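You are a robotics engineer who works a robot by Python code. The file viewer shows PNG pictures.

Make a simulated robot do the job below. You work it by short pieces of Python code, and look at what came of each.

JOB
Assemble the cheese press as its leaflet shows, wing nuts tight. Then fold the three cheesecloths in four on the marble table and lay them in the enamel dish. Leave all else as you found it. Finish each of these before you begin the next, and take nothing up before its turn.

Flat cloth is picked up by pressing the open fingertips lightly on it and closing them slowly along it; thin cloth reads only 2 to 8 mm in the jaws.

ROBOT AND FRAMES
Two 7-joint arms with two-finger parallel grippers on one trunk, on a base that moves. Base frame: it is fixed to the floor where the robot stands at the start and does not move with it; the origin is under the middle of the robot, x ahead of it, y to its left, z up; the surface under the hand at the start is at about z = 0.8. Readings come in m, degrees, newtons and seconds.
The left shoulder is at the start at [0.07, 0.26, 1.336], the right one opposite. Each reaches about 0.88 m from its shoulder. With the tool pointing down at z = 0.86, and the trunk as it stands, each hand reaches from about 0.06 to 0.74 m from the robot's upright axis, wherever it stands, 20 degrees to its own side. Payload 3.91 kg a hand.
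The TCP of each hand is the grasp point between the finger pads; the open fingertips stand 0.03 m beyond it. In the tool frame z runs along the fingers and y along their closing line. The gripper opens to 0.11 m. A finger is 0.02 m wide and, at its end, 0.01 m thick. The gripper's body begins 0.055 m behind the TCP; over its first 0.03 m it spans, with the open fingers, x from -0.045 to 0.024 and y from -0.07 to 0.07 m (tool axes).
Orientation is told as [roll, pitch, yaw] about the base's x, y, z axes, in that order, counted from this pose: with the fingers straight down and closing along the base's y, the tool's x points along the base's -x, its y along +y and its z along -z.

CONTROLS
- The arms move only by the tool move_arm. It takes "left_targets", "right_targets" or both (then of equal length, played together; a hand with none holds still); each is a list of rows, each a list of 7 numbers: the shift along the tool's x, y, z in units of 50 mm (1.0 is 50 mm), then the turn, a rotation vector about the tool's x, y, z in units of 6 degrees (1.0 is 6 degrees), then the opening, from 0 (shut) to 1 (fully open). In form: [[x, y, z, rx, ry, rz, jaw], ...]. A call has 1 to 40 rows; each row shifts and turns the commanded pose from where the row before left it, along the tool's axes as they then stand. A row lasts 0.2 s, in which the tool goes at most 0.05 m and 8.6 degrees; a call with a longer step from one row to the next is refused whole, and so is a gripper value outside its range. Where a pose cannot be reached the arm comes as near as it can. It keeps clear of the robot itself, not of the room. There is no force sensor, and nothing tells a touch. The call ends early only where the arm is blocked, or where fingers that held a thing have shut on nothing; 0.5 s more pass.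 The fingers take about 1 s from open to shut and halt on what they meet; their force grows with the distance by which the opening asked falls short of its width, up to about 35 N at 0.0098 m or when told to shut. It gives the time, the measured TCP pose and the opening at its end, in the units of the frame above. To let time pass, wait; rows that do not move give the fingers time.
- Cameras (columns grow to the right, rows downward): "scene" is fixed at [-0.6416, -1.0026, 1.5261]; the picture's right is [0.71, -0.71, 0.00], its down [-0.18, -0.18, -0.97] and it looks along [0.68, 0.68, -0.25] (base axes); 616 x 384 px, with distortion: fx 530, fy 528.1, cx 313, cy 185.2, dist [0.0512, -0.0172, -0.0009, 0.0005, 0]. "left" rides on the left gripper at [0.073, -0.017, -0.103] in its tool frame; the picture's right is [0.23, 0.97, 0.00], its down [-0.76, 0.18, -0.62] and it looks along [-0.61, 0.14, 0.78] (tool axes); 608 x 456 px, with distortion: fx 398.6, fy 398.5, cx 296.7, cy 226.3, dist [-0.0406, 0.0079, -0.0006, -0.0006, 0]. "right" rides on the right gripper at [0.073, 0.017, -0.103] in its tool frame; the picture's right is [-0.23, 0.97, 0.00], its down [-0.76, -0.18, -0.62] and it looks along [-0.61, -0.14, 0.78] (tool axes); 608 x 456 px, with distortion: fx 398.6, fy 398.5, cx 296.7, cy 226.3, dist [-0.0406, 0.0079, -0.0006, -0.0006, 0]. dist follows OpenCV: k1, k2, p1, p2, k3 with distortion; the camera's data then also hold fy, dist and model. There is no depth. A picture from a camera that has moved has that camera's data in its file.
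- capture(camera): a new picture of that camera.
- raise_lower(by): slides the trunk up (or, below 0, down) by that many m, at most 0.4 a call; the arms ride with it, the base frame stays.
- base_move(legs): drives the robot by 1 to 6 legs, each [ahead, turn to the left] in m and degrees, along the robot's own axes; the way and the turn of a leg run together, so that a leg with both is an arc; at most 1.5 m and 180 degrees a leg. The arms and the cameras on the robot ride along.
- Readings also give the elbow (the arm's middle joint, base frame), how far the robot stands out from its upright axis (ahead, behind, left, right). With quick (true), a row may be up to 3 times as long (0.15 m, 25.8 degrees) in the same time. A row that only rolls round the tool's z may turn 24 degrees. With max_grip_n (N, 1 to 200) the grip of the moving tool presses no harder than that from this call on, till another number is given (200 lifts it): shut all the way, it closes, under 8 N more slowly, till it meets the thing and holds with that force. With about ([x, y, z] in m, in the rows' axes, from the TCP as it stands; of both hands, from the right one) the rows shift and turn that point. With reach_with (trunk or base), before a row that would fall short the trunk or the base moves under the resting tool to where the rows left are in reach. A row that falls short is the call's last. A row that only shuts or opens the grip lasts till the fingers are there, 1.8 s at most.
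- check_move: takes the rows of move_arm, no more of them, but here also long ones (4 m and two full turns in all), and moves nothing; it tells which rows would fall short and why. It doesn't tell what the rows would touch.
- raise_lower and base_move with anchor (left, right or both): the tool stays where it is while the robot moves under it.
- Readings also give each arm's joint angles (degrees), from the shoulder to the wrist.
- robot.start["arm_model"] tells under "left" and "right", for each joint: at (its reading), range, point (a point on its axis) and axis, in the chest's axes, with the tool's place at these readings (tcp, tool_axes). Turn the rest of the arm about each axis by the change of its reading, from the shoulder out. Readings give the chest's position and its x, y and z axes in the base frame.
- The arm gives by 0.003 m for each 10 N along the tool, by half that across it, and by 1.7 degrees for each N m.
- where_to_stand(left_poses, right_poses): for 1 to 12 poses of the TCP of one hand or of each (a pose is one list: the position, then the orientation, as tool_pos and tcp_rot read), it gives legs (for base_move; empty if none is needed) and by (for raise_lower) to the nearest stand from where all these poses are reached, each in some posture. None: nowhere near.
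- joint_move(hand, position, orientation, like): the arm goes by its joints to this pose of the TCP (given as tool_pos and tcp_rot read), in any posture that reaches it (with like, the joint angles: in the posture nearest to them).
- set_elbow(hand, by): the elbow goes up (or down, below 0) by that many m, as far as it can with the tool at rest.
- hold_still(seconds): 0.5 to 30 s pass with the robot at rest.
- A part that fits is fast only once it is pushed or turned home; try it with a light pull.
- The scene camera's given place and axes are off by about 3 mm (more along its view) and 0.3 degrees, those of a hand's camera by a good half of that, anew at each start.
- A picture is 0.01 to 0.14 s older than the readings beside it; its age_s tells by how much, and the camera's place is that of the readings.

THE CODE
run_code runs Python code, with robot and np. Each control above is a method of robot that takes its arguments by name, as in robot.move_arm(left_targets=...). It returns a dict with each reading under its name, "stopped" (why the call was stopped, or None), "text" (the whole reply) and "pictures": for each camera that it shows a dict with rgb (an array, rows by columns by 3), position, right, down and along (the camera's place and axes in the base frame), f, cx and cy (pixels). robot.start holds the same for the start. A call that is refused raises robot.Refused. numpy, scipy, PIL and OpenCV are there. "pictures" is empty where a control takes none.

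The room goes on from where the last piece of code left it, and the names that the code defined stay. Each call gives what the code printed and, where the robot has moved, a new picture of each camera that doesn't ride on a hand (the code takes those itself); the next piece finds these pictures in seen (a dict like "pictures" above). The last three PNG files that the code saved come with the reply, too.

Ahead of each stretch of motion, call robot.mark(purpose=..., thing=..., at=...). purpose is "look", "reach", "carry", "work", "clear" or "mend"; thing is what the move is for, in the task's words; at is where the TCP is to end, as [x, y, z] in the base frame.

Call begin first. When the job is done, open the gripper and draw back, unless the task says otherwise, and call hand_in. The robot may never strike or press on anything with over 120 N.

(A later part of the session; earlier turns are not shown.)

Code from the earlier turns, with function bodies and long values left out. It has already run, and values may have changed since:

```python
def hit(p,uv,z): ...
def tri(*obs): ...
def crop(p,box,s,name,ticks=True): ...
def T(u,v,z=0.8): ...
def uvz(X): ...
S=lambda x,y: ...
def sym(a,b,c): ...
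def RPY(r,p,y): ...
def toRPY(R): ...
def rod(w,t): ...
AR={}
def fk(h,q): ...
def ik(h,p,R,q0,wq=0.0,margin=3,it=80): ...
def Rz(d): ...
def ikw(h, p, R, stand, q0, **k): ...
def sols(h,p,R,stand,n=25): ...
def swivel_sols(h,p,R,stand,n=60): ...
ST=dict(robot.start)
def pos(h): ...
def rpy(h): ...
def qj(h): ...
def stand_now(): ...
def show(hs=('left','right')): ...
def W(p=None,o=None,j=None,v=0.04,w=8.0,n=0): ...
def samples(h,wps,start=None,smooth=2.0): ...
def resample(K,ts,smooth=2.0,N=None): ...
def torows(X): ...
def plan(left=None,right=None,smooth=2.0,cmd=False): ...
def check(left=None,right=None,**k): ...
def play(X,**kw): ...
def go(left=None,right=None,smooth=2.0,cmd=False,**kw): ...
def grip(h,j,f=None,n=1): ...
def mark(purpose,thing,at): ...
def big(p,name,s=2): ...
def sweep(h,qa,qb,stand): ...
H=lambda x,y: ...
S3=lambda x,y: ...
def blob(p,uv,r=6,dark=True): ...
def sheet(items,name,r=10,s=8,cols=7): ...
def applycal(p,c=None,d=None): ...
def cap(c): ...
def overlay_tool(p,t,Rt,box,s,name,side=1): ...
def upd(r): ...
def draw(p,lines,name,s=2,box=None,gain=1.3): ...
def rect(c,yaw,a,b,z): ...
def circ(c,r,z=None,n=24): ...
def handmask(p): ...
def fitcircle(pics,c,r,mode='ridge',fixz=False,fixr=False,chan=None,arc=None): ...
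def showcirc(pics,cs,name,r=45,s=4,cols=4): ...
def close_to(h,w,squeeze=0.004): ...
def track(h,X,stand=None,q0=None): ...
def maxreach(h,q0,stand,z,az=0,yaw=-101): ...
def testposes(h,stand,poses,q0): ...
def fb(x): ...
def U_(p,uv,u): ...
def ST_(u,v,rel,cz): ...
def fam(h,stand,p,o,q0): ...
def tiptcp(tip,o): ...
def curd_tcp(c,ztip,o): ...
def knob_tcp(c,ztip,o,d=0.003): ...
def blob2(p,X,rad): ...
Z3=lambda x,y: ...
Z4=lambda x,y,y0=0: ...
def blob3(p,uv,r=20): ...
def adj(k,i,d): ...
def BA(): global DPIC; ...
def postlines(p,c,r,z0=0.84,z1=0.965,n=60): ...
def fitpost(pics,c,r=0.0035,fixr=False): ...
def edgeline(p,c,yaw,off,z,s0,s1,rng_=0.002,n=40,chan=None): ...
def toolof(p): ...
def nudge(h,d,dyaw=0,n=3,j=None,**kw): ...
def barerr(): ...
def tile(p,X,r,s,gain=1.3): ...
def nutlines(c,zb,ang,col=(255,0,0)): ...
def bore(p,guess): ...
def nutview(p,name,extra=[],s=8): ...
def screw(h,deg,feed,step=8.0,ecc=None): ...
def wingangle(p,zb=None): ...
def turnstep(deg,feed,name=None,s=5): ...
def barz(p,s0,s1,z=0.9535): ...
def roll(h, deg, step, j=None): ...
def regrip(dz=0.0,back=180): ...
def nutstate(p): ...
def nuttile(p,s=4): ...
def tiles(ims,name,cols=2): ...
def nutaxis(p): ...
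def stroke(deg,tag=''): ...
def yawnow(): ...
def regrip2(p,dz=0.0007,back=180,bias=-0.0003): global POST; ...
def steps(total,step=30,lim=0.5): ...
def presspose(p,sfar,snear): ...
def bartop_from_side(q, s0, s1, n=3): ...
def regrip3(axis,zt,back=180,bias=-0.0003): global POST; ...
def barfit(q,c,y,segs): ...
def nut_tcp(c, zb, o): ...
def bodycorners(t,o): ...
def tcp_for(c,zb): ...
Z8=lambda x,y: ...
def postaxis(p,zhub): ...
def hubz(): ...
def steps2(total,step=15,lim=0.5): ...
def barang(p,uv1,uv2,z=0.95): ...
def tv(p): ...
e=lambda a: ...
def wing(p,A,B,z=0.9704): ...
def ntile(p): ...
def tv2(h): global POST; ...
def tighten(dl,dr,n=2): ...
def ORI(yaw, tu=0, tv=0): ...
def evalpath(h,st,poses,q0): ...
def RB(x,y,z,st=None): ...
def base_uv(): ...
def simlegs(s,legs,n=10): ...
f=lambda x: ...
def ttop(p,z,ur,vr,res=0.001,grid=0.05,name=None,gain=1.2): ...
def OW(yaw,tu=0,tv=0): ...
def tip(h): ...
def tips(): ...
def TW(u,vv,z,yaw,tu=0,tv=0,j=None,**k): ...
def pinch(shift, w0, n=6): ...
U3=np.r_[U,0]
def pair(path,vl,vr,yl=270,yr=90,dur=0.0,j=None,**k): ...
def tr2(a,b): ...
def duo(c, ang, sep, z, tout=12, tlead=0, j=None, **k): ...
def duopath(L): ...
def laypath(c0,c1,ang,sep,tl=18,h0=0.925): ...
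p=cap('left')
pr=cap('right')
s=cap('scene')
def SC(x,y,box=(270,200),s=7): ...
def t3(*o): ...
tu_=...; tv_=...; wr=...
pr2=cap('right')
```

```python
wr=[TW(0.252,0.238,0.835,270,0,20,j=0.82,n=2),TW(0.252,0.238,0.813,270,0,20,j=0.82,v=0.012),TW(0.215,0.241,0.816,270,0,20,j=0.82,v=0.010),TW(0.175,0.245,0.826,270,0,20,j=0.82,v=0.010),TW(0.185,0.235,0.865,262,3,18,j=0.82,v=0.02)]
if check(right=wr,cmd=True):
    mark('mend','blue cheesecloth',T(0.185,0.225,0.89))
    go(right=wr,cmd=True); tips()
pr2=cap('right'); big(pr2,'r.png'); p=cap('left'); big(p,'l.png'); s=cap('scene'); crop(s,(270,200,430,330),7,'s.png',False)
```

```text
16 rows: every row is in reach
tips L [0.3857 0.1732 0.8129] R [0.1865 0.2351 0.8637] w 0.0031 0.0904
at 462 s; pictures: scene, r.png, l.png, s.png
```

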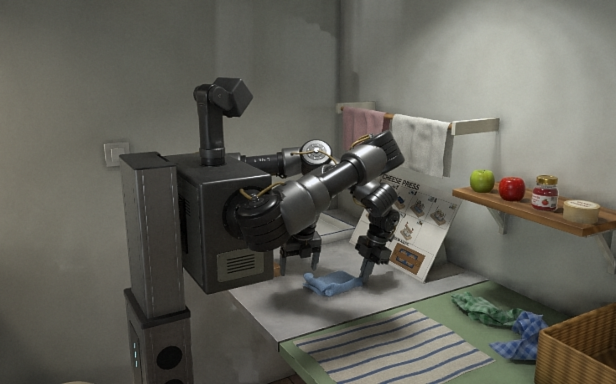

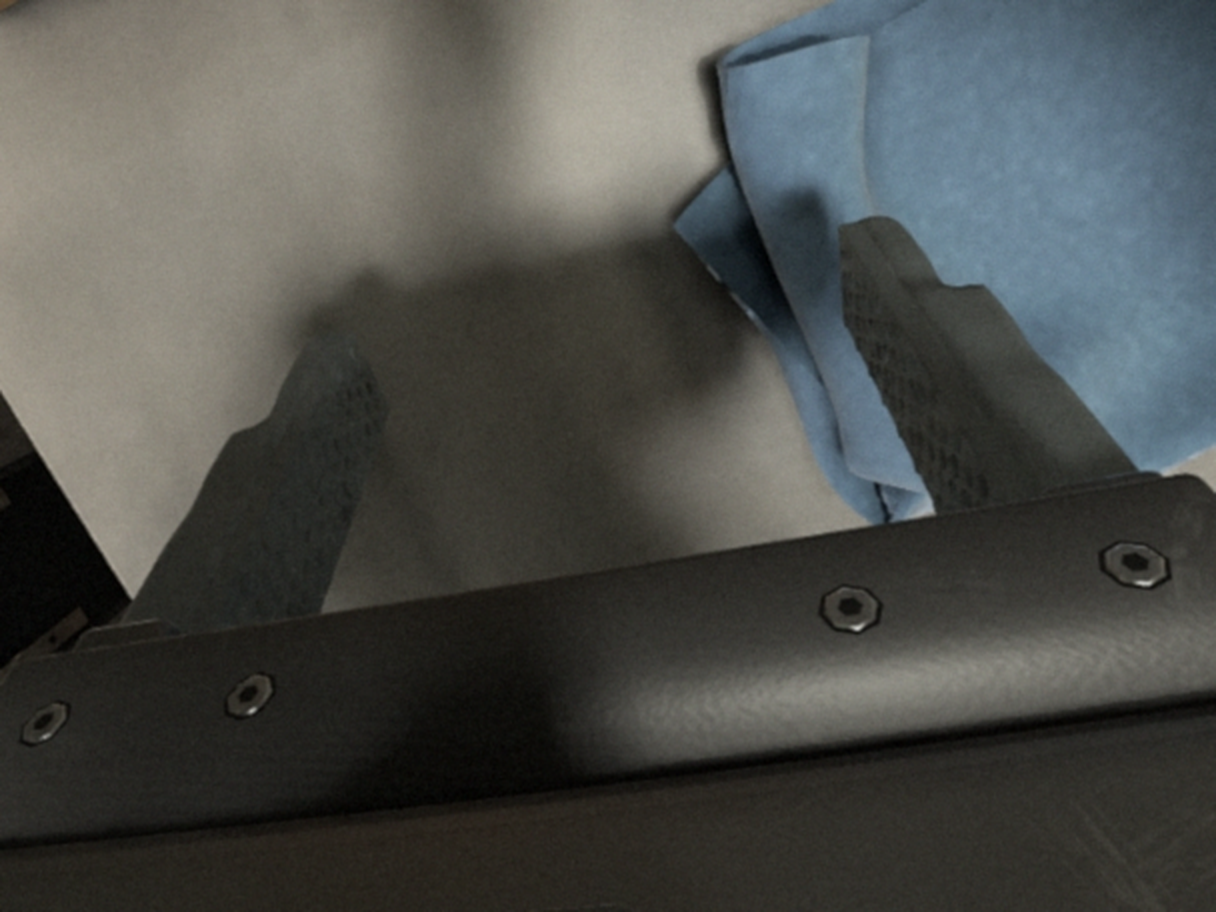

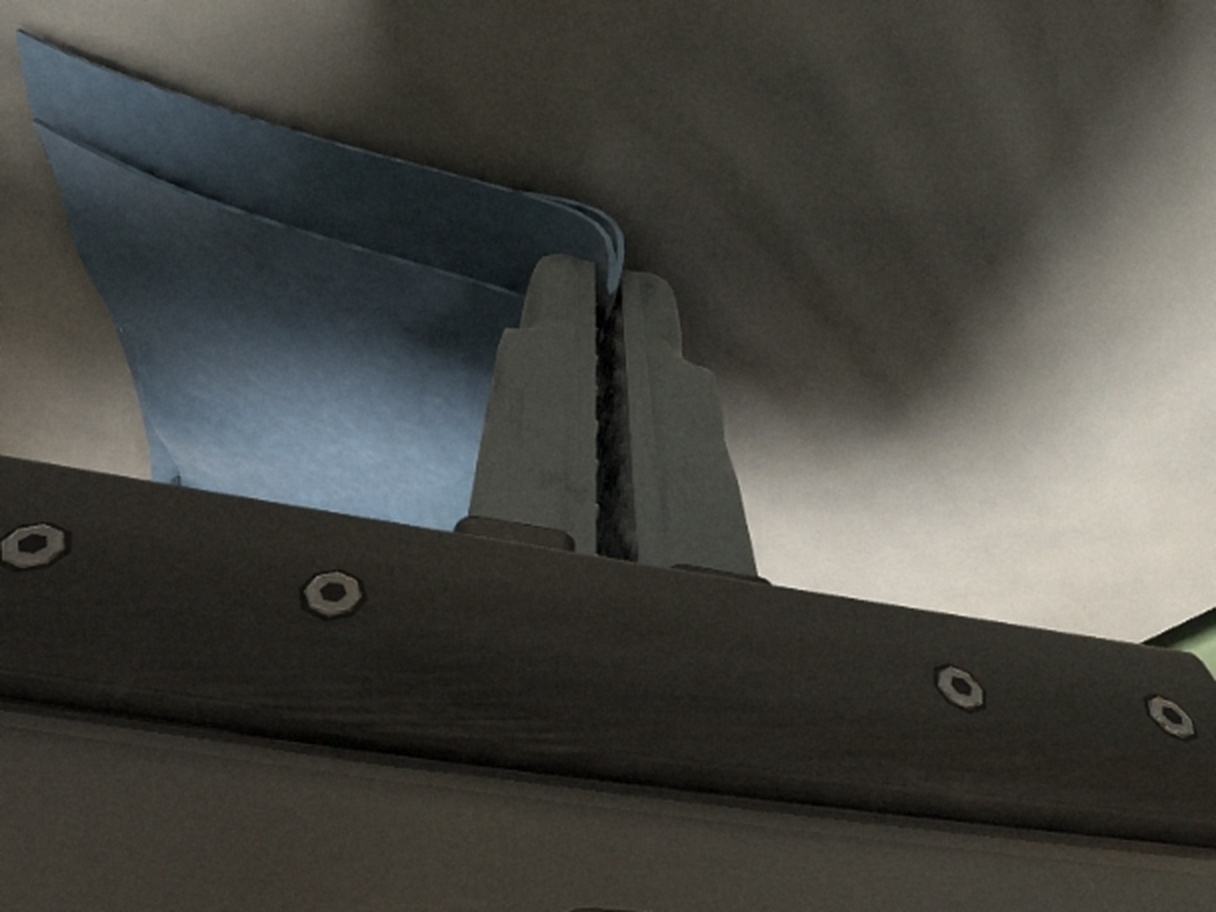

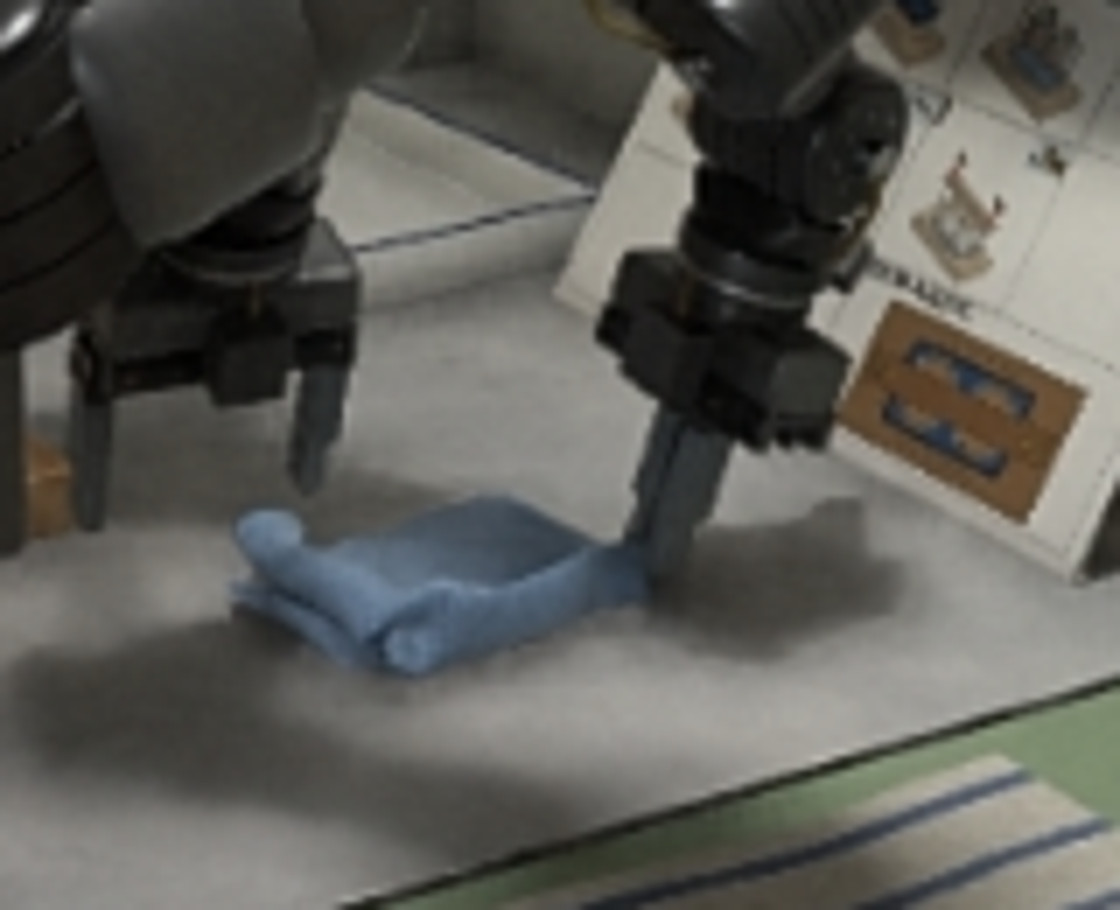

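```python
print('hinge end',t3((pr2,H(718,62)),(s,SC(236,528))))
print('flap end',t3((pr2,H(868,37)),(s,SC(300,520))))
print('bottom corner',t3((pr2,H(674,225)),(s,SC(232,590))))
tiles([ttop(q,0.815,(0.17,0.43),(0.1,0.34),0.0004) for q in (p,pr2)],'s.png')
crop(pr2,(320,0,500,140),6,'r.png',False)
```

```text
hinge end (array([0.226 , 0.272 , 0.8286]), [0.001, 0.001])
flap end (array([0.2562, 0.2658, 0.828 ]), [0.0008, 0.0008])
bottom corner (array([0.207 , 0.2424, 0.8145]), [0.0014, 0.0014])
at 462 s; pictures: s.png, r.png
```

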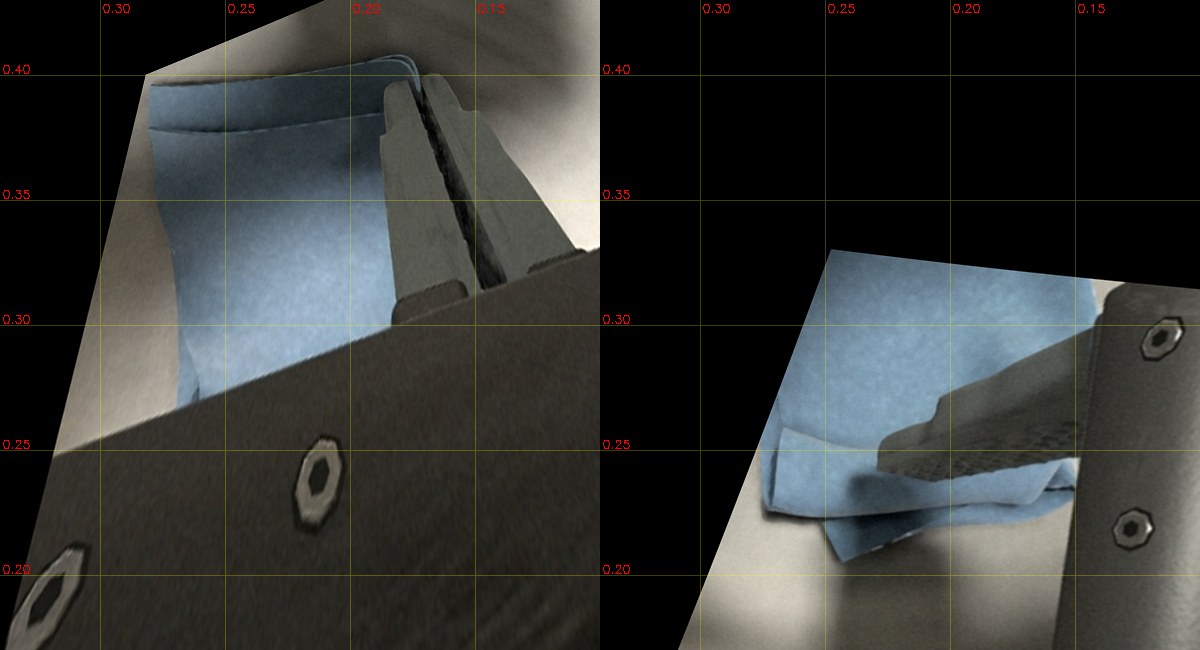

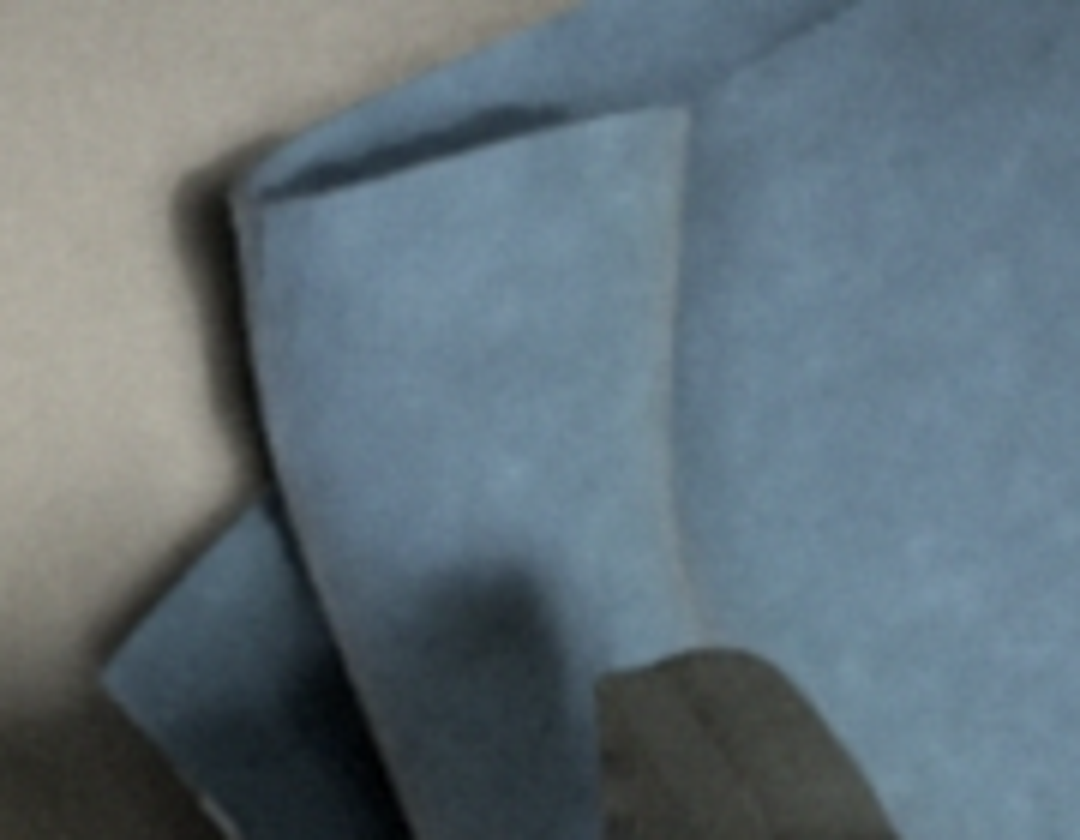

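```python
wr=[TW(0.22,0.185,0.868,225,9,14,j=0.55),TW(0.252,0.153,0.845,187,13,10,j=0.42)]
if check(right=wr,cmd=True):
    mark('reach','blue cheesecloth',T(0.25,0.15,0.84))
    go(right=wr,cmd=True); tips()
pr=cap('right'); big(pr,'r.png'); s=cap('scene'); crop(s,(270,200,430,330),7,'s.png',False); ttop(pr,0.82,(0.17,0.37),(0.08,0.32),0.0004,name='l.png');
```

```text
12 rows: every row is in reach
tips L [0.3857 0.1732 0.813 ] R [0.2533 0.153  0.8436] w 0.0031 0.0462
at 465 s; pictures: scene, r.png, s.png, l.png
```

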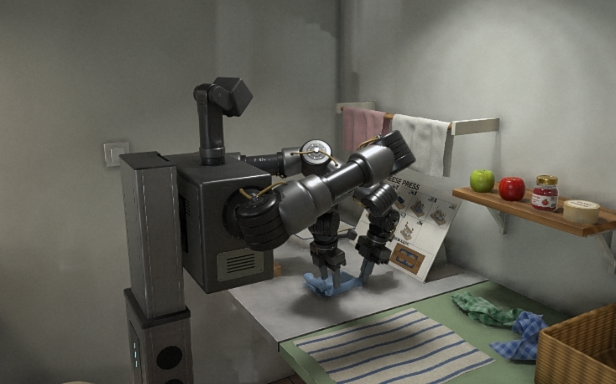

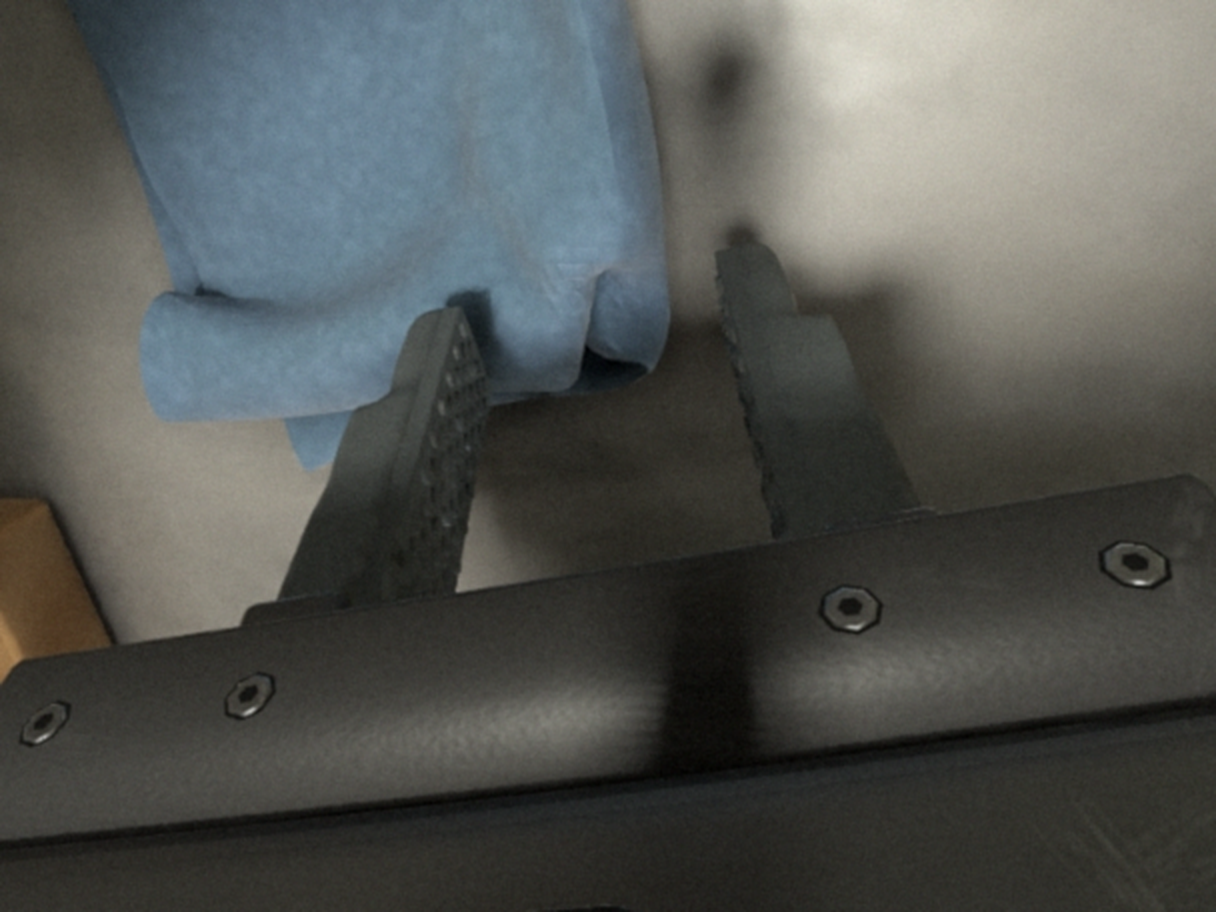

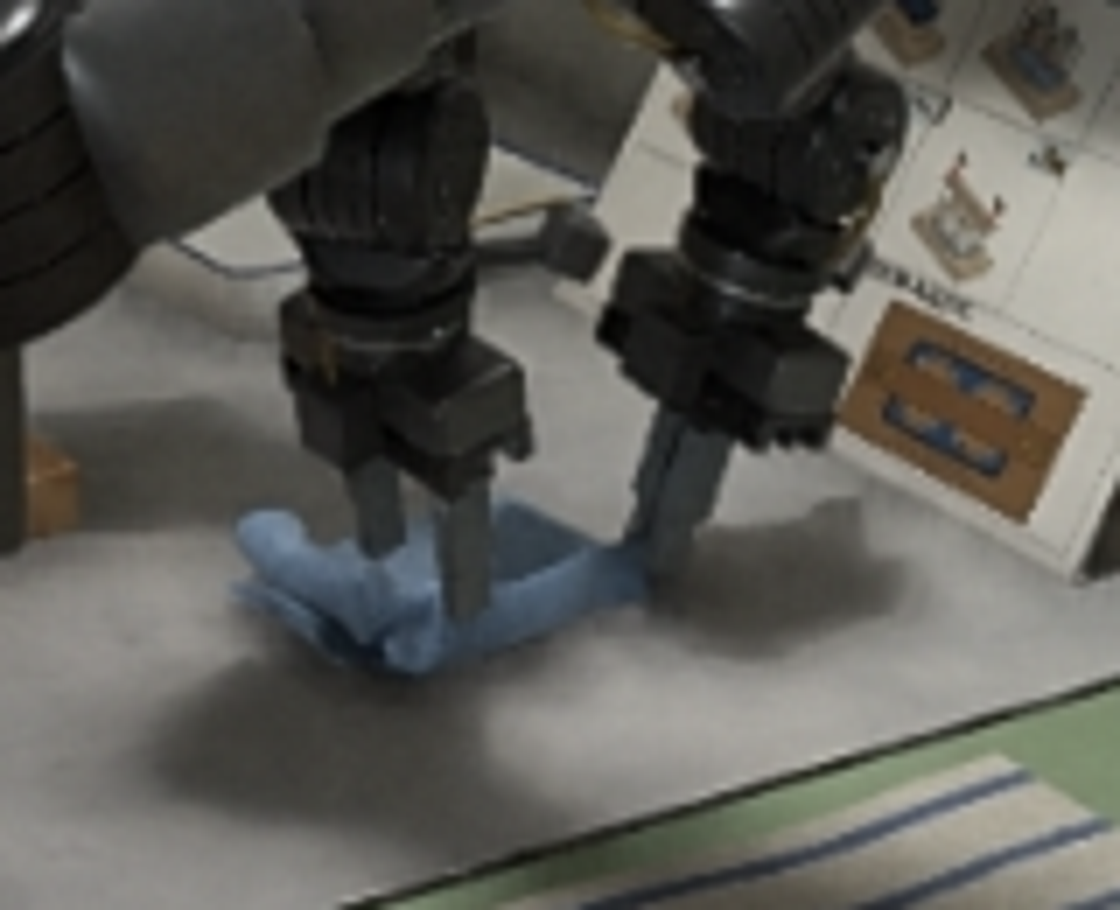

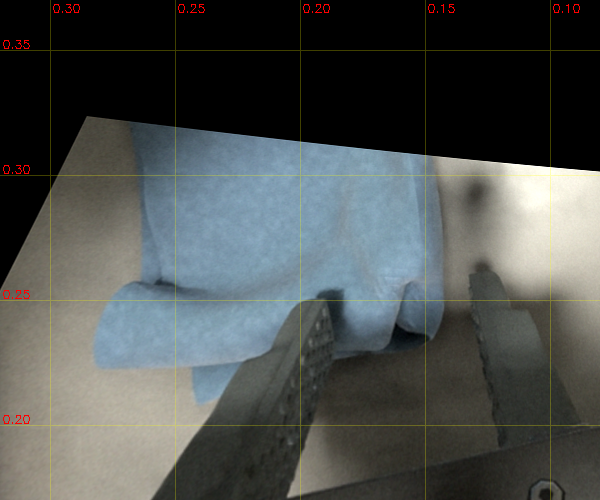

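```python
wr=[TW(0.263,0.159,0.83,187,16,10,j=0.42,v=0.015),TW(0.266,0.160,0.811,187,16,10,j=0.42,v=0.010),W(j=0.3,n=1),W(j=0.18,n=1),W(j=0.02,n=1),W(n=1)]
if check(right=wr,cmd=True):
    mark('reach','blue cheesecloth',T(0.258,0.155,0.84))
    go(right=wr[:2],cmd=True); pinch({'right':0*U3},0.046,5); tips()
pr=cap('right'); big(pr,'r.png'); s=cap('scene'); crop(s,(270,200,430,330),7,'s.png',False)
```

```text
10 rows: every row is in reach
tips L [0.3855 0.173  0.813 ] R [0.2674 0.1602 0.8117] w 0.0031 0.0048
at 474 s; pictures: scene, r.png, s.png
```

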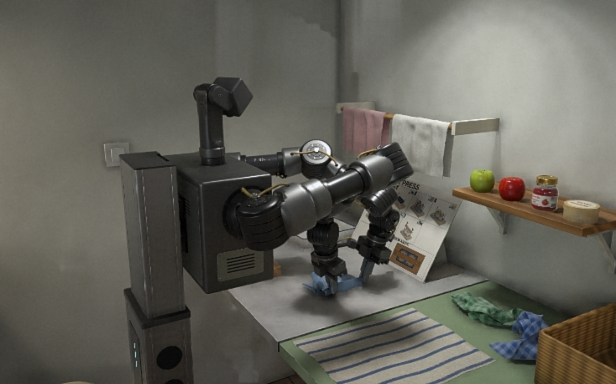

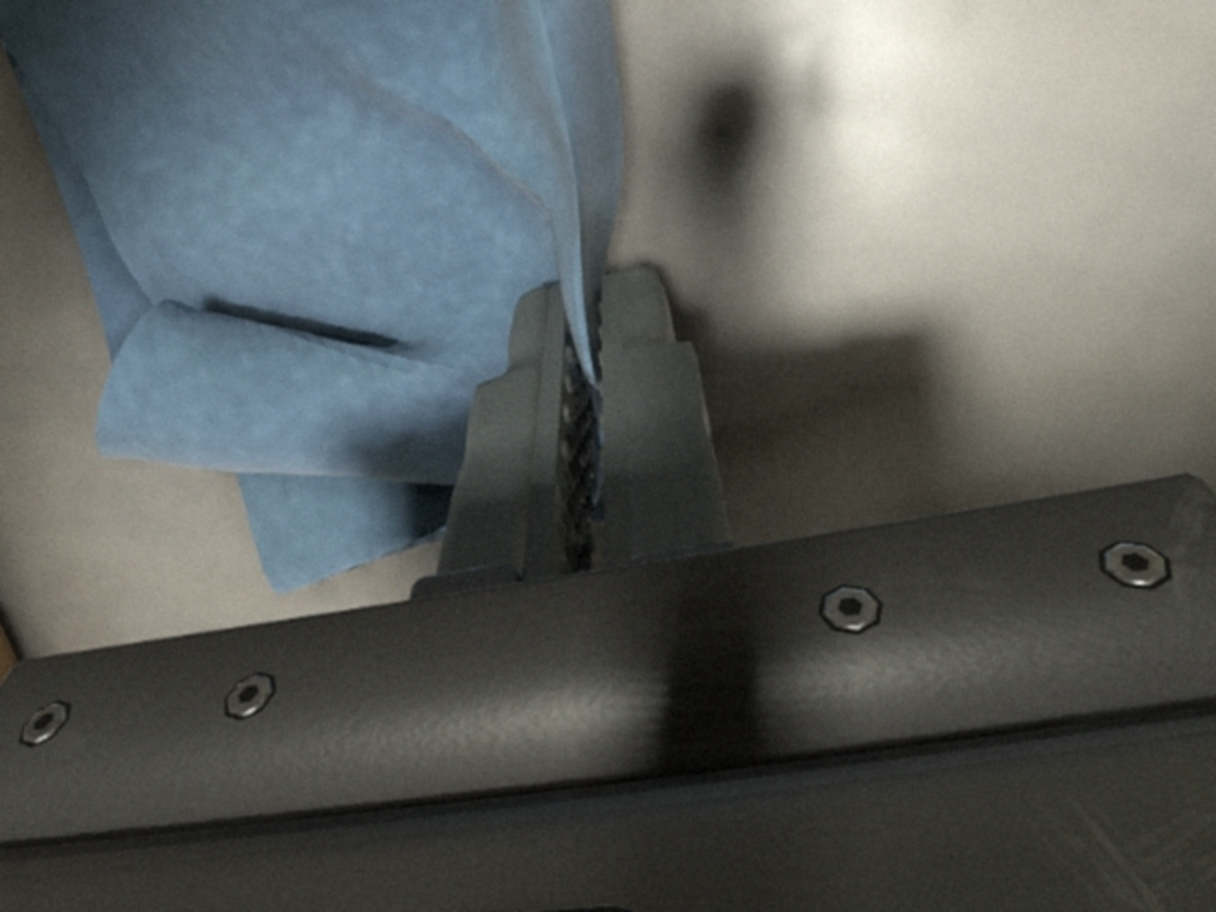

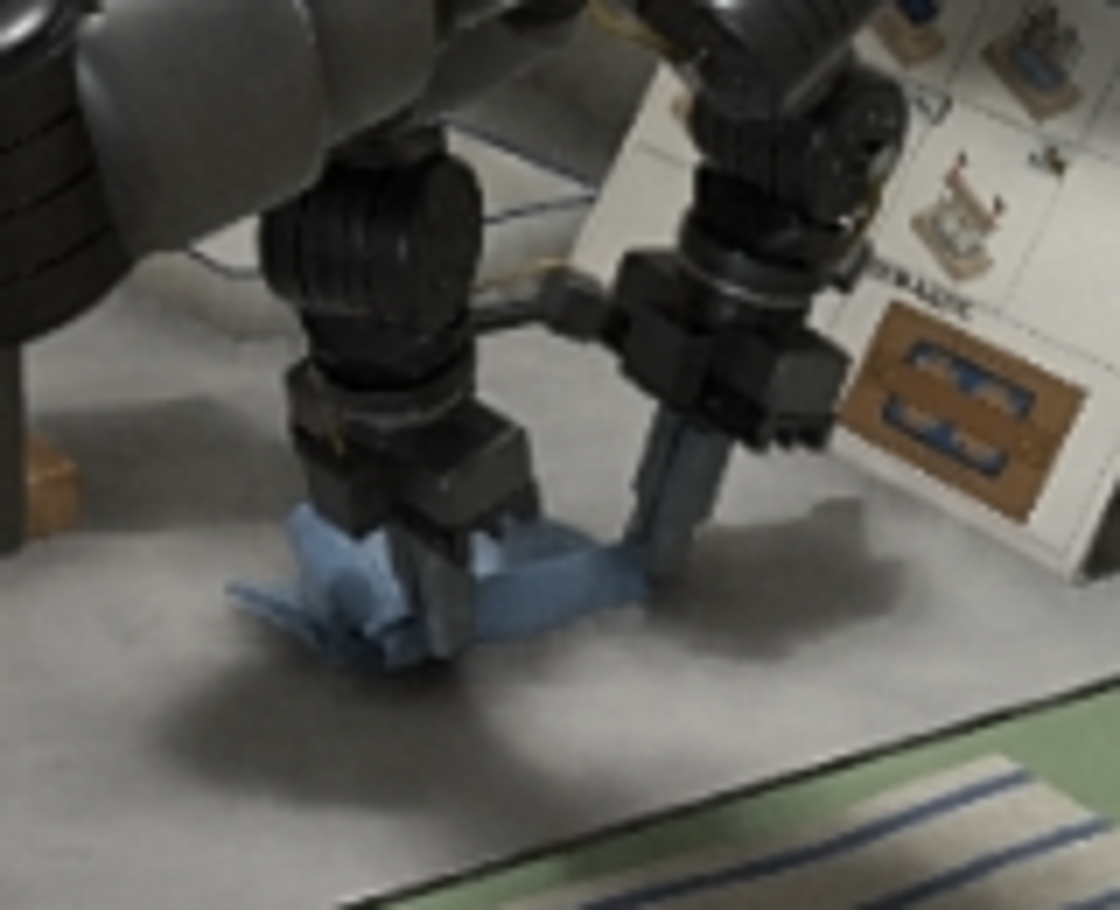

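```python
def duo(c,ang,sep,z,tout=(12,16),tlead=0,j=None,**k):
    d=e(ang); n=e(ang+90); out=[]
    if np.isscalar(tout): tout=(tout,tout)
    for s,to in zip((1,-1),tout):
        q=np.array(c)+s*sep/2*d; t=-s*to*d+tlead*n
        out.append(TW(q[0],q[1],z,180+ang,t[0],t[1],j=j,**k))
    return out
def evalw(h,st,wps,q0=None):
    q=qj(h) if q0 is None else np.array(q0,float); out=[]
    for w in wps:
        q,e_,pts=ikw(h,w['p'],RPY(*w['o']),st,q,margin=3,it=200); out.append(f"   {h[0]} {'ok ' if e_<1e-3 else round(e_,3)} {q.round(0).astype(int).tolist()} el {uvz(pts[3]).round(2)} J5 {uvz(pts[4]).round(2)}")
    print('\n'.join(out))
L=[duo((0.40,0.46),95,0.121,0.99,tlead=-10),duo((0.535,0.685),95,0.121,0.93,tlead=-32),duo((0.42,0.675),95,0.121,0.818,tlead=-18)]
wl,wr=duopath(L)
for st_ in ((-0.033,0.236,29,1.155),(-0.033,0.236,29,1.22),(-0.04,0.245,33,1.155)):
    print(st_); evalw('left',ST_(*st_),wl); evalw('right',ST_(*st_),wr)
```

```text
(-0.033, 0.236, 29, 1.155)
   l ok  [108, 18, -93, 103, -73, 14, 66] el [0.17 0.74 1.27] J5 [0.32 0.57 1.27]
   l ok  [97, 28, -101, 70, -51, 8, 23] el [0.13 0.8  1.19] J5 [0.37 0.78 1.18]
   l ok  [90, 35, -104, 84, -55, 5, 26] el [0.09 0.83 1.15] J5 [0.32 0.78 1.09]
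   r ok  [127, 16, -114, 126, -54, 3, -46] el [0.46 0.12 1.37] J5 [0.36 0.31 1.27]
   r ok  [110, -16, -127, 68, -53, -2, -68] el [0.39 0.32 1.26] J5 [0.39 0.53 1.17]
   r ok  [101, -17, -124, 76, -51, -5, -60] el [0.4  0.33 1.2 ] J5 [0.35 0.53 1.09]
(-0.033, 0.236, 29, 1.22)
   l ok  [102, 18, -97, 104, -69, 7, 65] el [0.18 0.75 1.29] J5 [0.33 0.57 1.28]
   l ok  [91, 27, -102, 68, -45, 6, 20] el [0.14 0.8  1.22] J5 [0.37 0.78 1.18]
   l ok  [84, 34, -106, 79, -49, 3, 22] el [0.1  0.82 1.18] J5 [0.32 0.78 1.09]
   r ok  [120, 13, -118, 127, -52, -7, -47] el [0.47 0.15 1.39] J5 [0.37 0.32 1.27]
   r ok  [103, -17, -129, 65, -51, -7, -69] el [0.4  0.33 1.28] J5 [0.4  0.54 1.18]
   r ok  [92, -18, -127, 70, -48, -9, -64] el [0.39 0.34 1.22] J5 [0.35 0.53 1.09]
(-0.04, 0.245, 33, 1.155)
   l ok  [108, 11, -93, 97, -72, 15, 62] el [0.16 0.73 1.27] J5 [0.32 0.57 1.27]
   l ok  [97, 19, -102, 62, -50, 11, 21] el [0.13 0.78 1.19] J5 [0.37 0.78 1.17]
   l ok  [90, 27, -104, 78, -55, 7, 25] el [0.09 0.81 1.15] J5 [0.32 0.78 1.09]
   r ok  [128, 22, -115, 131, -55, 2, -44] el [0.47 0.13 1.37] J5 [0.36 0.31 1.27]
   r ok  [111, -8, -126, 75, -55, -6, -66] el [0.41 0.32 1.27] J5 [0.4  0.54 1.18]
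   r ok  [101, -10, -123, 82, -52, -9, -58] el [0.42 0.34 1.21] J5 [0.35 0.53 1.09]
at 474 s; pictures: none, as the robot has not moved
```

```python
print({k:v for k,v in ST.items() if k not in('text',)})
st=ST_(-0.036,0.24,31,1.155)
for q3 in (-105,-120,-135,-144):
    for w in wl:
        a=AR['left']; rg=a['rg'].copy(); a['rg'][2]=[q3-3.01,q3+3.01]
        q,e_,pts=ikw('left',w['p'],RPY(*w['o']),st,[110,10,q3,80,-40,10,30],margin=3,it=300); a['rg'][:]=rg
        print(q3,round(e_,3),q.round(0),'el',uvz(pts[3]).round(2))
```

```text
{'stopped': None, 't': 473.8, 'left_tool_pos': [0.5727, -0.0236, 0.8419], 'left_tcp_rot': [-10.1, -12.2, 173.1], 'left_width': 0.0031, 'left_joint angles': [99.2, -18.7, -131.3, 57.5, -68.0, 41.6, -8.1], 'left_elbow': [0.501, 0.126, 1.191], 'right_tool_pos': [0.4404, -0.0024, 0.8401], 'right_tcp_rot': [-8.5, 17.1, 170.6], 'right_width': 0.0048, 'right_joint angles': [104.4, -2.0, -122.3, 126.7, -54.9, -25.6, 25.4], 'right_elbow': [0.432, -0.205, 1.233], 'trunk travel left (down, up)': [-0.665, 0.275], 'robot x, y, heading': [0.0662, 0.1228, -15.2], 'stands out': [0.65, 0.28, 0.33, 0.33], 'chest position': [0.065, 0.123, 1.1546], 'chest axes': [[0.9652, -0.2614, 0.0001], [0.2614, 0.9652, 0.0001], [-0.0001, 0.0, 1.0]], 'pictures': {'scene': {'position': array([-0.6416, -1.0026,  1.5261]), 'right': array([ 0.7072, -0.707 ,  0.    ]), 'down': array([-0.1767, -0.1767, -0.9683]), 'along': array([ 0.6846,  0.6847, -0.2499]), 'f': 530.0, 'cx': 313.0, 'cy': 185.2, 'fy': 528.1, 'dist': array([ 0.0512, -0.0172, -0.0009,  0.0005,  0.    ]), 'model': 'radial', 'age_s': 0.08, 'rgb': array([[[ 79,  79,  73],
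        [ 78,  78,  71],
        [ 80,  80,  72],
        ...,
        [105, 106, 100],
        [104, 105,  99],
        [102, 104,  98]],

       [[ 79,  79,  72],
        [ 78,  77,  71],
        [ 78,  77,  71],
        ...,
        [104, 107, 100],
        [105, 108,  99],
        [104, 107,  99]],

       [[ 80,  80,  73],
        [ 79,  79,  73],
        [ 80,  78,  73],
        ...,
        [105, 108, 100],
        [106, 109, 101],
        [106, 109, 101]],

       ...,

       [[ 64,  63,  56],
        [ 63,  63,  55],
        [ 61,  61,  55],
        ...,
        [ 99,  77,  46],
        [ 88,  67,  39],
        [ 77,  56,  28]],

       [[ 65,  63,  57],
        [ 63,  62,  55],
        [ 64,  64,  57],
        ...,
        [ 95,  73,  43],
        [ 94,  72,  43],
        [ 89,  67,  39]],

       [[ 62,  60,  54],
        [ 61,  61,  54],
        [ 64,  63,  55],
        ...,
        [ 77,  56,  28],
        [ 82,  59,  31],
        [ 86,  64,  35]]], shape=(384, 616, 3), dtype=uint8)}, 'right': {'position': array([ 0.3785, -0.0576,  1.4977]), 'right': array([0.2297, 0.9733, 0.0009]), 'down': array([ 0.761 , -0.1802,  0.6232]), 'along': array([ 0.6067, -0.1424, -0.7821]), 'f': 398.6, 'cx': 296.7, 'cy': 226.3, 'fy': 398.5, 'dist': array([-0.0406,  0.0079, -0.0006, -0.0006,  0.    ]), 'model': 'radial', 'age_s': 0.027, 'rgb': array([[[135, 150, 112],
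        [135, 150, 111],
        [136, 151, 114],
        ...,
        [125, 120, 111],
        [124, 120, 110],
        [124, 121, 112]],

       [[137, 151, 114],
        [136, 150, 111],
        [137, 149, 113],
        ...,
        [125, 121, 110],
        [123, 120, 109],
        [124, 121, 112]],

       [[135, 152, 114],
        [135, 150, 113],
        [137, 150, 112],
        ...,
        [128, 121, 112],
        [126, 120, 111],
        [123, 120, 112]],

       ...,

       [[ 49,  48,  44],
        [ 49,  47,  42],
        [ 49,  46,  42],
        ...,
        [ 50,  51,  44],
        [ 50,  50,  46],
        [ 51,  49,  47]],

       [[ 49,  50,  44],
        [ 47,  45,  42],
        [ 48,  45,  42],
        ...,
        [ 54,  55,  50],
        [ 54,  53,  49],
        [ 54,  52,  48]],

       [[ 52,  50,  43],
        [ 50,  47,  44],
        [ 50,  46,  43],
        ...,
        [ 54,  54,  48],
        [ 54,  52,  48],
        [ 51,  52,  47]]], shape=(456, 608, 3), dtype=uint8)}, 'left': {'position': array([0.2895, 0.344 , 1.5356]), 'right': array([-0.2269,  0.974 , -0.0007]), 'down': array([0.7607, 0.1776, 0.6244]), 'along': array([ 0.6082,  0.141 , -0.7811]), 'f': 398.6, 'cx': 296.7, 'cy': 226.3, 'fy': 398.5, 'dist': array([-0.0406,  0.0079, -0.0006, -0.0006,  0.    ]), 'model': 'radial', 'age_s': 0.016, 'rgb': array([[[116, 139, 157],
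        [112, 136, 153],
        [108, 131, 148],
        ...,
        [140, 132, 118],
        [136, 131, 115],
        [138, 132, 117]],

       [[118, 140, 156],
        [116, 138, 155],
        [111, 133, 150],
        ...,
        [138, 132, 116],
        [133, 130, 114],
        [139, 134, 117]],

       [[120, 143, 160],
        [117, 138, 156],
        [114, 134, 152],
        ...,
        [139, 134, 118],
        [137, 134, 116],
        [140, 137, 119]],

       ...,

       [[ 56,  56,  53],
        [ 57,  56,  53],
        [ 56,  54,  52],
        ...,
        [ 58,  55,  47],
        [ 58,  57,  50],
        [ 59,  55,  51]],

       [[ 56,  58,  52],
        [ 57,  58,  54],
        [ 54,  54,  51],
        ...,
        [ 57,  55,  48],
        [ 57,  55,  48],
        [ 60,  57,  51]],

       [[ 55,  57,  49],
        [ 57,  57,  53],
        [ 50,  51,  48],
        ...,
        [ 54,  51,  45],
        [ 57,  54,  48],
        [ 62,  58,  53]]], shape=(456, 608, 3), dtype=uint8)}}, 'arm_model': {'left': {'at': [-4.33, 146.67, 33.32, 112.46, -78.67, 59.33, 139.33], 'range': [[-66.0, 170.0], [-23.0, 147.0], [-147.0, 147.0], [2.0, 144.0], [-84.0, 84.0], [-115.0, 115.0], [-172.0, 172.0]], 'point': [[0.0698, 0.1876, 0.0001], [0.0698, 0.26, 0.0001], [0.077, 0.3223, 0.0947], [0.1202, 0.4536, 0.3228], [0.3101, 0.3168, 0.3266], [0.3608, 0.3602, 0.2872], [0.361, 0.3602, 0.2322]], 'axis': [[0.0, -1.0, -0.0001], [0.9972, 0.0, -0.0753], [-0.0629, -0.5493, -0.8332], [0.5131, 0.6983, -0.4991], [-0.3852, -0.3323, -0.8609], [-0.6512, 0.7589, -0.0016], [-0.0023, 0.0001, 1.0]], 'slides': [False, False, False, False, False, False, False], 'tcp': [0.3613, 0.3602, 0.0972], 'tool_axes': [[-1.0, 0.0006, -0.0023], [0.0006, 1.0, -0.0001], [0.0023, -0.0001, -1.0]]}, 'right': {'at':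 [141.25, 8.36, -104.13, 91.99, -83.63, 50.3, 170.12], 'range': [[-66.0, 170.0], [-23.0, 147.0], [-147.0, 147.0], [2.0, 144.0], [-84.0, 84.0], [-115.0, 115.0], [-172.0, 172.0]], 'point': [[0.0698, -0.188, 0.0001], [0.0698, -0.2603, 0.0], [0.1401, -0.2768, 0.0877], [0.3127, -0.2856, 0.2907], [0.3919, -0.0654, 0.2985], [0.4507, -0.0757, 0.249], [0.4507, -0.0757, 0.194]], 'axis': [[0.0, -1.0, -0.0001], [0.78, 0.0001, -0.6258], [0.6191, -0.1455, 0.7717], [-0.7342, 0.2414, 0.6346], [0.6284, -0.1122, 0.7697], [0.174, 0.9847, 0.0014], [0.0008, 0.0013, -1.0]], 'slides': [False, False, False, False, False, False, False], 'tcp': [0.4508, -0.0755, 0.059], 'tool_axes': [[-1.0, 0.0025, -0.0008], [0.0025, 1.0, 0.0013], [0.0008, 0.0013, -1.0]]}}, "left joints allow a turn about the tool's z of": [180.0, -190.0], 'taken': '', "right joints allow a turn about the tool's z of": [140.0, -200.0], 'stopped in row 4 (left hand)': 'the held thing left the tool; the commanded pose is now the measured one'}
-105 0.0 [ 116.   14. -105.  102.  -60.   19.   67.] el [0.15 0.73 1.31]
-105 0.0 [  98.   23. -105.   67.  -47.   11.   24.] el [0.13 0.79 1.2 ]
-105 0.0 [  91.   31. -105.   81.  -54.    6.   26.] el [0.09 0.82 1.15]
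-120 0.0 [ 125.   10. -120.  104.  -43.   23.   73.] el [0.14 0.7  1.36]
-120 0.0 [ 104.   22. -120.   69.  -35.   17.   34.] el [0.13 0.78 1.23]
-120 0.0 [  98.   29. -120.   83.  -43.   11.   32.] el [0.1  0.81 1.19]
-135 0.0 [ 133.    5. -135.  105.  -25.   26.   79.] el [0.14 0.66 1.4 ]
-135 0.0 [ 110.   18. -135.   71.  -22.   20.   44.] el [0.14 0.76 1.26]
-135 0.0 [ 104.   25. -135.   85.  -30.   15.   40.] el [0.11 0.8  1.22]
-144 0.0 [ 137.   -0. -144.  105.  -13.   27.   83.] el [0.14 0.62 1.41]
-144 0.0 [ 112.   16. -144.   72.  -13.   21.   50.] el [0.15 0.75 1.27]
-144 0.0 [ 107.   22. -144.   85.  -21.   17.   45.] el [0.12 0.79 1.24]
at 474 s; pictures: none, as the robot has not moved
```

```python
print(robot.start['stands out'],robot.start['left_elbow'],robot.start['right_elbow'])
for st_ in ((-0.036,0.24,31,1.155),(-0.036,0.24,31,1.06),(-0.046,0.25,38,1.155),(-0.046,0.25,38,1.08),(-0.03,0.21,30,1.10)):
  st=ST_(*st_); print(st_)
  L=[duo((0.53,0.675),98,0.121,0.93,(7,21),tlead=-32),duo((0.42,0.66),98,0.121,0.818,(7,21),tlead=-16)]
  wl,wr=duopath(L)
  for q3 in (-120,-138):
    for w in wl:
        a=AR['left']; rg=a['rg'].copy(); a['rg'][2]=[q3-3.01,q3+3.01]
        q,e_,pts=ikw('left',w['p'],RPY(*w['o']),st,[110,10,q3,80,-40,10,30],margin=3,it=300); a['rg'][:]=rg
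        print('   ',q3,round(e_,3),q.round(0),'el',uvz(pts[3]).round(2))
  evalw('right',st,wr)
```

```text
[0.5, 0.28, 0.53, 0.35] [0.12, 0.454, 1.658] [0.313, -0.285, 1.626]
(-0.036, 0.24, 31, 1.155)
    -120 0.0 [ 106.   21. -120.   76.  -39.    7.   39.] el [0.13 0.78 1.24]
    -120 0.0 [  99.   26. -120.   87.  -47.    5.   40.] el [0.12 0.8  1.19]
    -138 0.0 [ 113.   16. -138.   78.  -24.   11.   50.] el [0.14 0.75 1.28]
    -138 0.0 [ 107.   20. -138.   89.  -32.   10.   48.] el [0.13 0.78 1.24]
   r ok  [114, -8, -131, 82, -43, -8, -64] el [0.42 0.3  1.29] J5 [0.41 0.5  1.17]
   r ok  [104, -9, -129, 88, -40, -9, -59] el [0.43 0.31 1.23] J5 [0.37 0.49 1.09]
(-0.036, 0.24, 31, 1.06)
    -120 0.0 [ 116.   20. -120.   75.  -44.   15.   42.] el [0.12 0.76 1.21]
    -120 0.0 [ 110.   26. -120.   90.  -52.   13.   44.] el [0.1  0.8  1.17]
    -138 0.0 [ 123.   15. -138.   78.  -27.   21.   53.] el [0.13 0.73 1.24]
    -138 0.0 [ 118.   21. -138.   92.  -35.   18.   52.] el [0.11 0.77 1.21]
   r ok  [123, -6, -126, 81, -48, 1, -66] el [0.4  0.28 1.25] J5 [0.4  0.49 1.16]
   r ok  [114, -6, -122, 92, -45, -2, -57] el [0.42 0.29 1.2 ] J5 [0.37 0.49 1.09]
(-0.046, 0.25, 38, 1.155)
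    -120 0.0 [ 104.    7. -120.   63.  -38.   13.   38.] el [0.13 0.74 1.23]
    -120 0.0 [  98.   13. -120.   76.  -47.   10.   38.] el [0.11 0.77 1.19]
    -138 0.0 [ 110.    3. -138.   66.  -21.   18.   51.] el [0.14 0.72 1.26]
    -138 0.0 [ 105.    8. -138.   78.  -30.   16.   49.] el [0.12 0.75 1.23]
   r ok  [116, 3, -132, 92, -45, -14, -61] el [0.44 0.31 1.3 ] J5 [0.41 0.5  1.17]
   r ok  [105, 1, -130, 97, -41, -15, -56] el [0.45 0.33 1.23] J5 [0.38 0.5  1.09]
(-0.046, 0.25, 38, 1.08)
    -120 0.0 [ 111.    7. -120.   63.  -41.   20.   40.] el [0.12 0.73 1.2 ]
    -120 0.0 [ 106.   13. -120.   79.  -49.   16.   41.] el [0.1  0.77 1.17]
    -138 0.0 [ 117.    3. -138.   66.  -23.   25.   54.] el [0.12 0.71 1.23]
    -138 0.0 [ 114.    8. -138.   82.  -31.   22.   52.] el [0.11 0.74 1.21]
   r ok  [123, 4, -128, 92, -49, -6, -62] el [0.43 0.29 1.27] J5 [0.41 0.5  1.17]
   r ok  [113, 4, -125, 101, -46, -8, -54] el [0.45 0.31 1.21] J5 [0.37 0.49 1.09]
(-0.03, 0.21, 30, 1.1)
    -120 0.0 [ 112.   24. -120.   75.  -42.   13.   37.] el [0.13 0.75 1.22]
    -120 0.0 [ 105.   30. -120.   88.  -51.   10.   38.] el [0.1  0.78 1.17]
    -138 0.0 [ 118.   20. -138.   77.  -27.   18.   48.] el [0.13 0.73 1.25]
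    -138 0.0 [ 113.   25. -138.   90.  -35.   15.   46.] el [0.12 0.76 1.22]
   r ok  [118, -13, -129, 73, -45, 1, -66] el [0.39 0.28 1.25] J5 [0.4  0.49 1.16]
   r ok  [109, -13, -125, 82, -42, -1, -59] el [0.41 0.29 1.2 ] J5 [0.36 0.49 1.09]
at 474 s; pictures: none, as the robot has not moved
```

```python
SEP=0.120
L=[duo((0.3255,0.175),6.5,SEP,0.83,(12,16),8,v=0.015),duo((0.325,0.205),8,SEP,0.885,(12,16),3,v=0.025),duo((0.335,0.21),22,SEP,0.955,(11,17),-2,v=0.025,w=6),duo((0.37,0.19),58,SEP,0.99,(9,19),-10,v=0.025,w=6)]
wl,wr=duopath(L)
mark('carry','blue cheesecloth',T(0.42,0.72,0.85))
if check(left=wl,right=wr,cmd=True):
    go(left=wl,right=wr,cmd=True); tips(); show()
p=cap('left'); pr=cap('right'); big(p,'l.png'); big(pr,'r.png'); s=cap('scene'); crop(s,(270,180,430,310),7,'s.png',False)
```

```text
16 rows: every row is in reach
tips L [0.4042 0.2405 0.9885] R [0.3405 0.139  0.9886] w 0.0031 0.0034
t 477.6 stopped None base [0.0662, 0.1228, -15.2] chest z 1.1544
  left [0.6026 0.0497 1.0177] [  10.    -9.  -137.9] w 0.0031 q [ 111.9   17.5 -100.6   97.4  -69.5   18.5   51.8] elbow uvz [0.28 0.52 1.29]
  right [ 0.5045 -0.0418  1.0166] [  10.    18.7 -135.6] w 0.0034 q [ 125.9   11.2 -112.5  122.5  -55.     1.2  -36.8] elbow uvz [ 0.25 -0.13  1.37]
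at 479 s; pictures: scene, l.png, r.png, s.png
```

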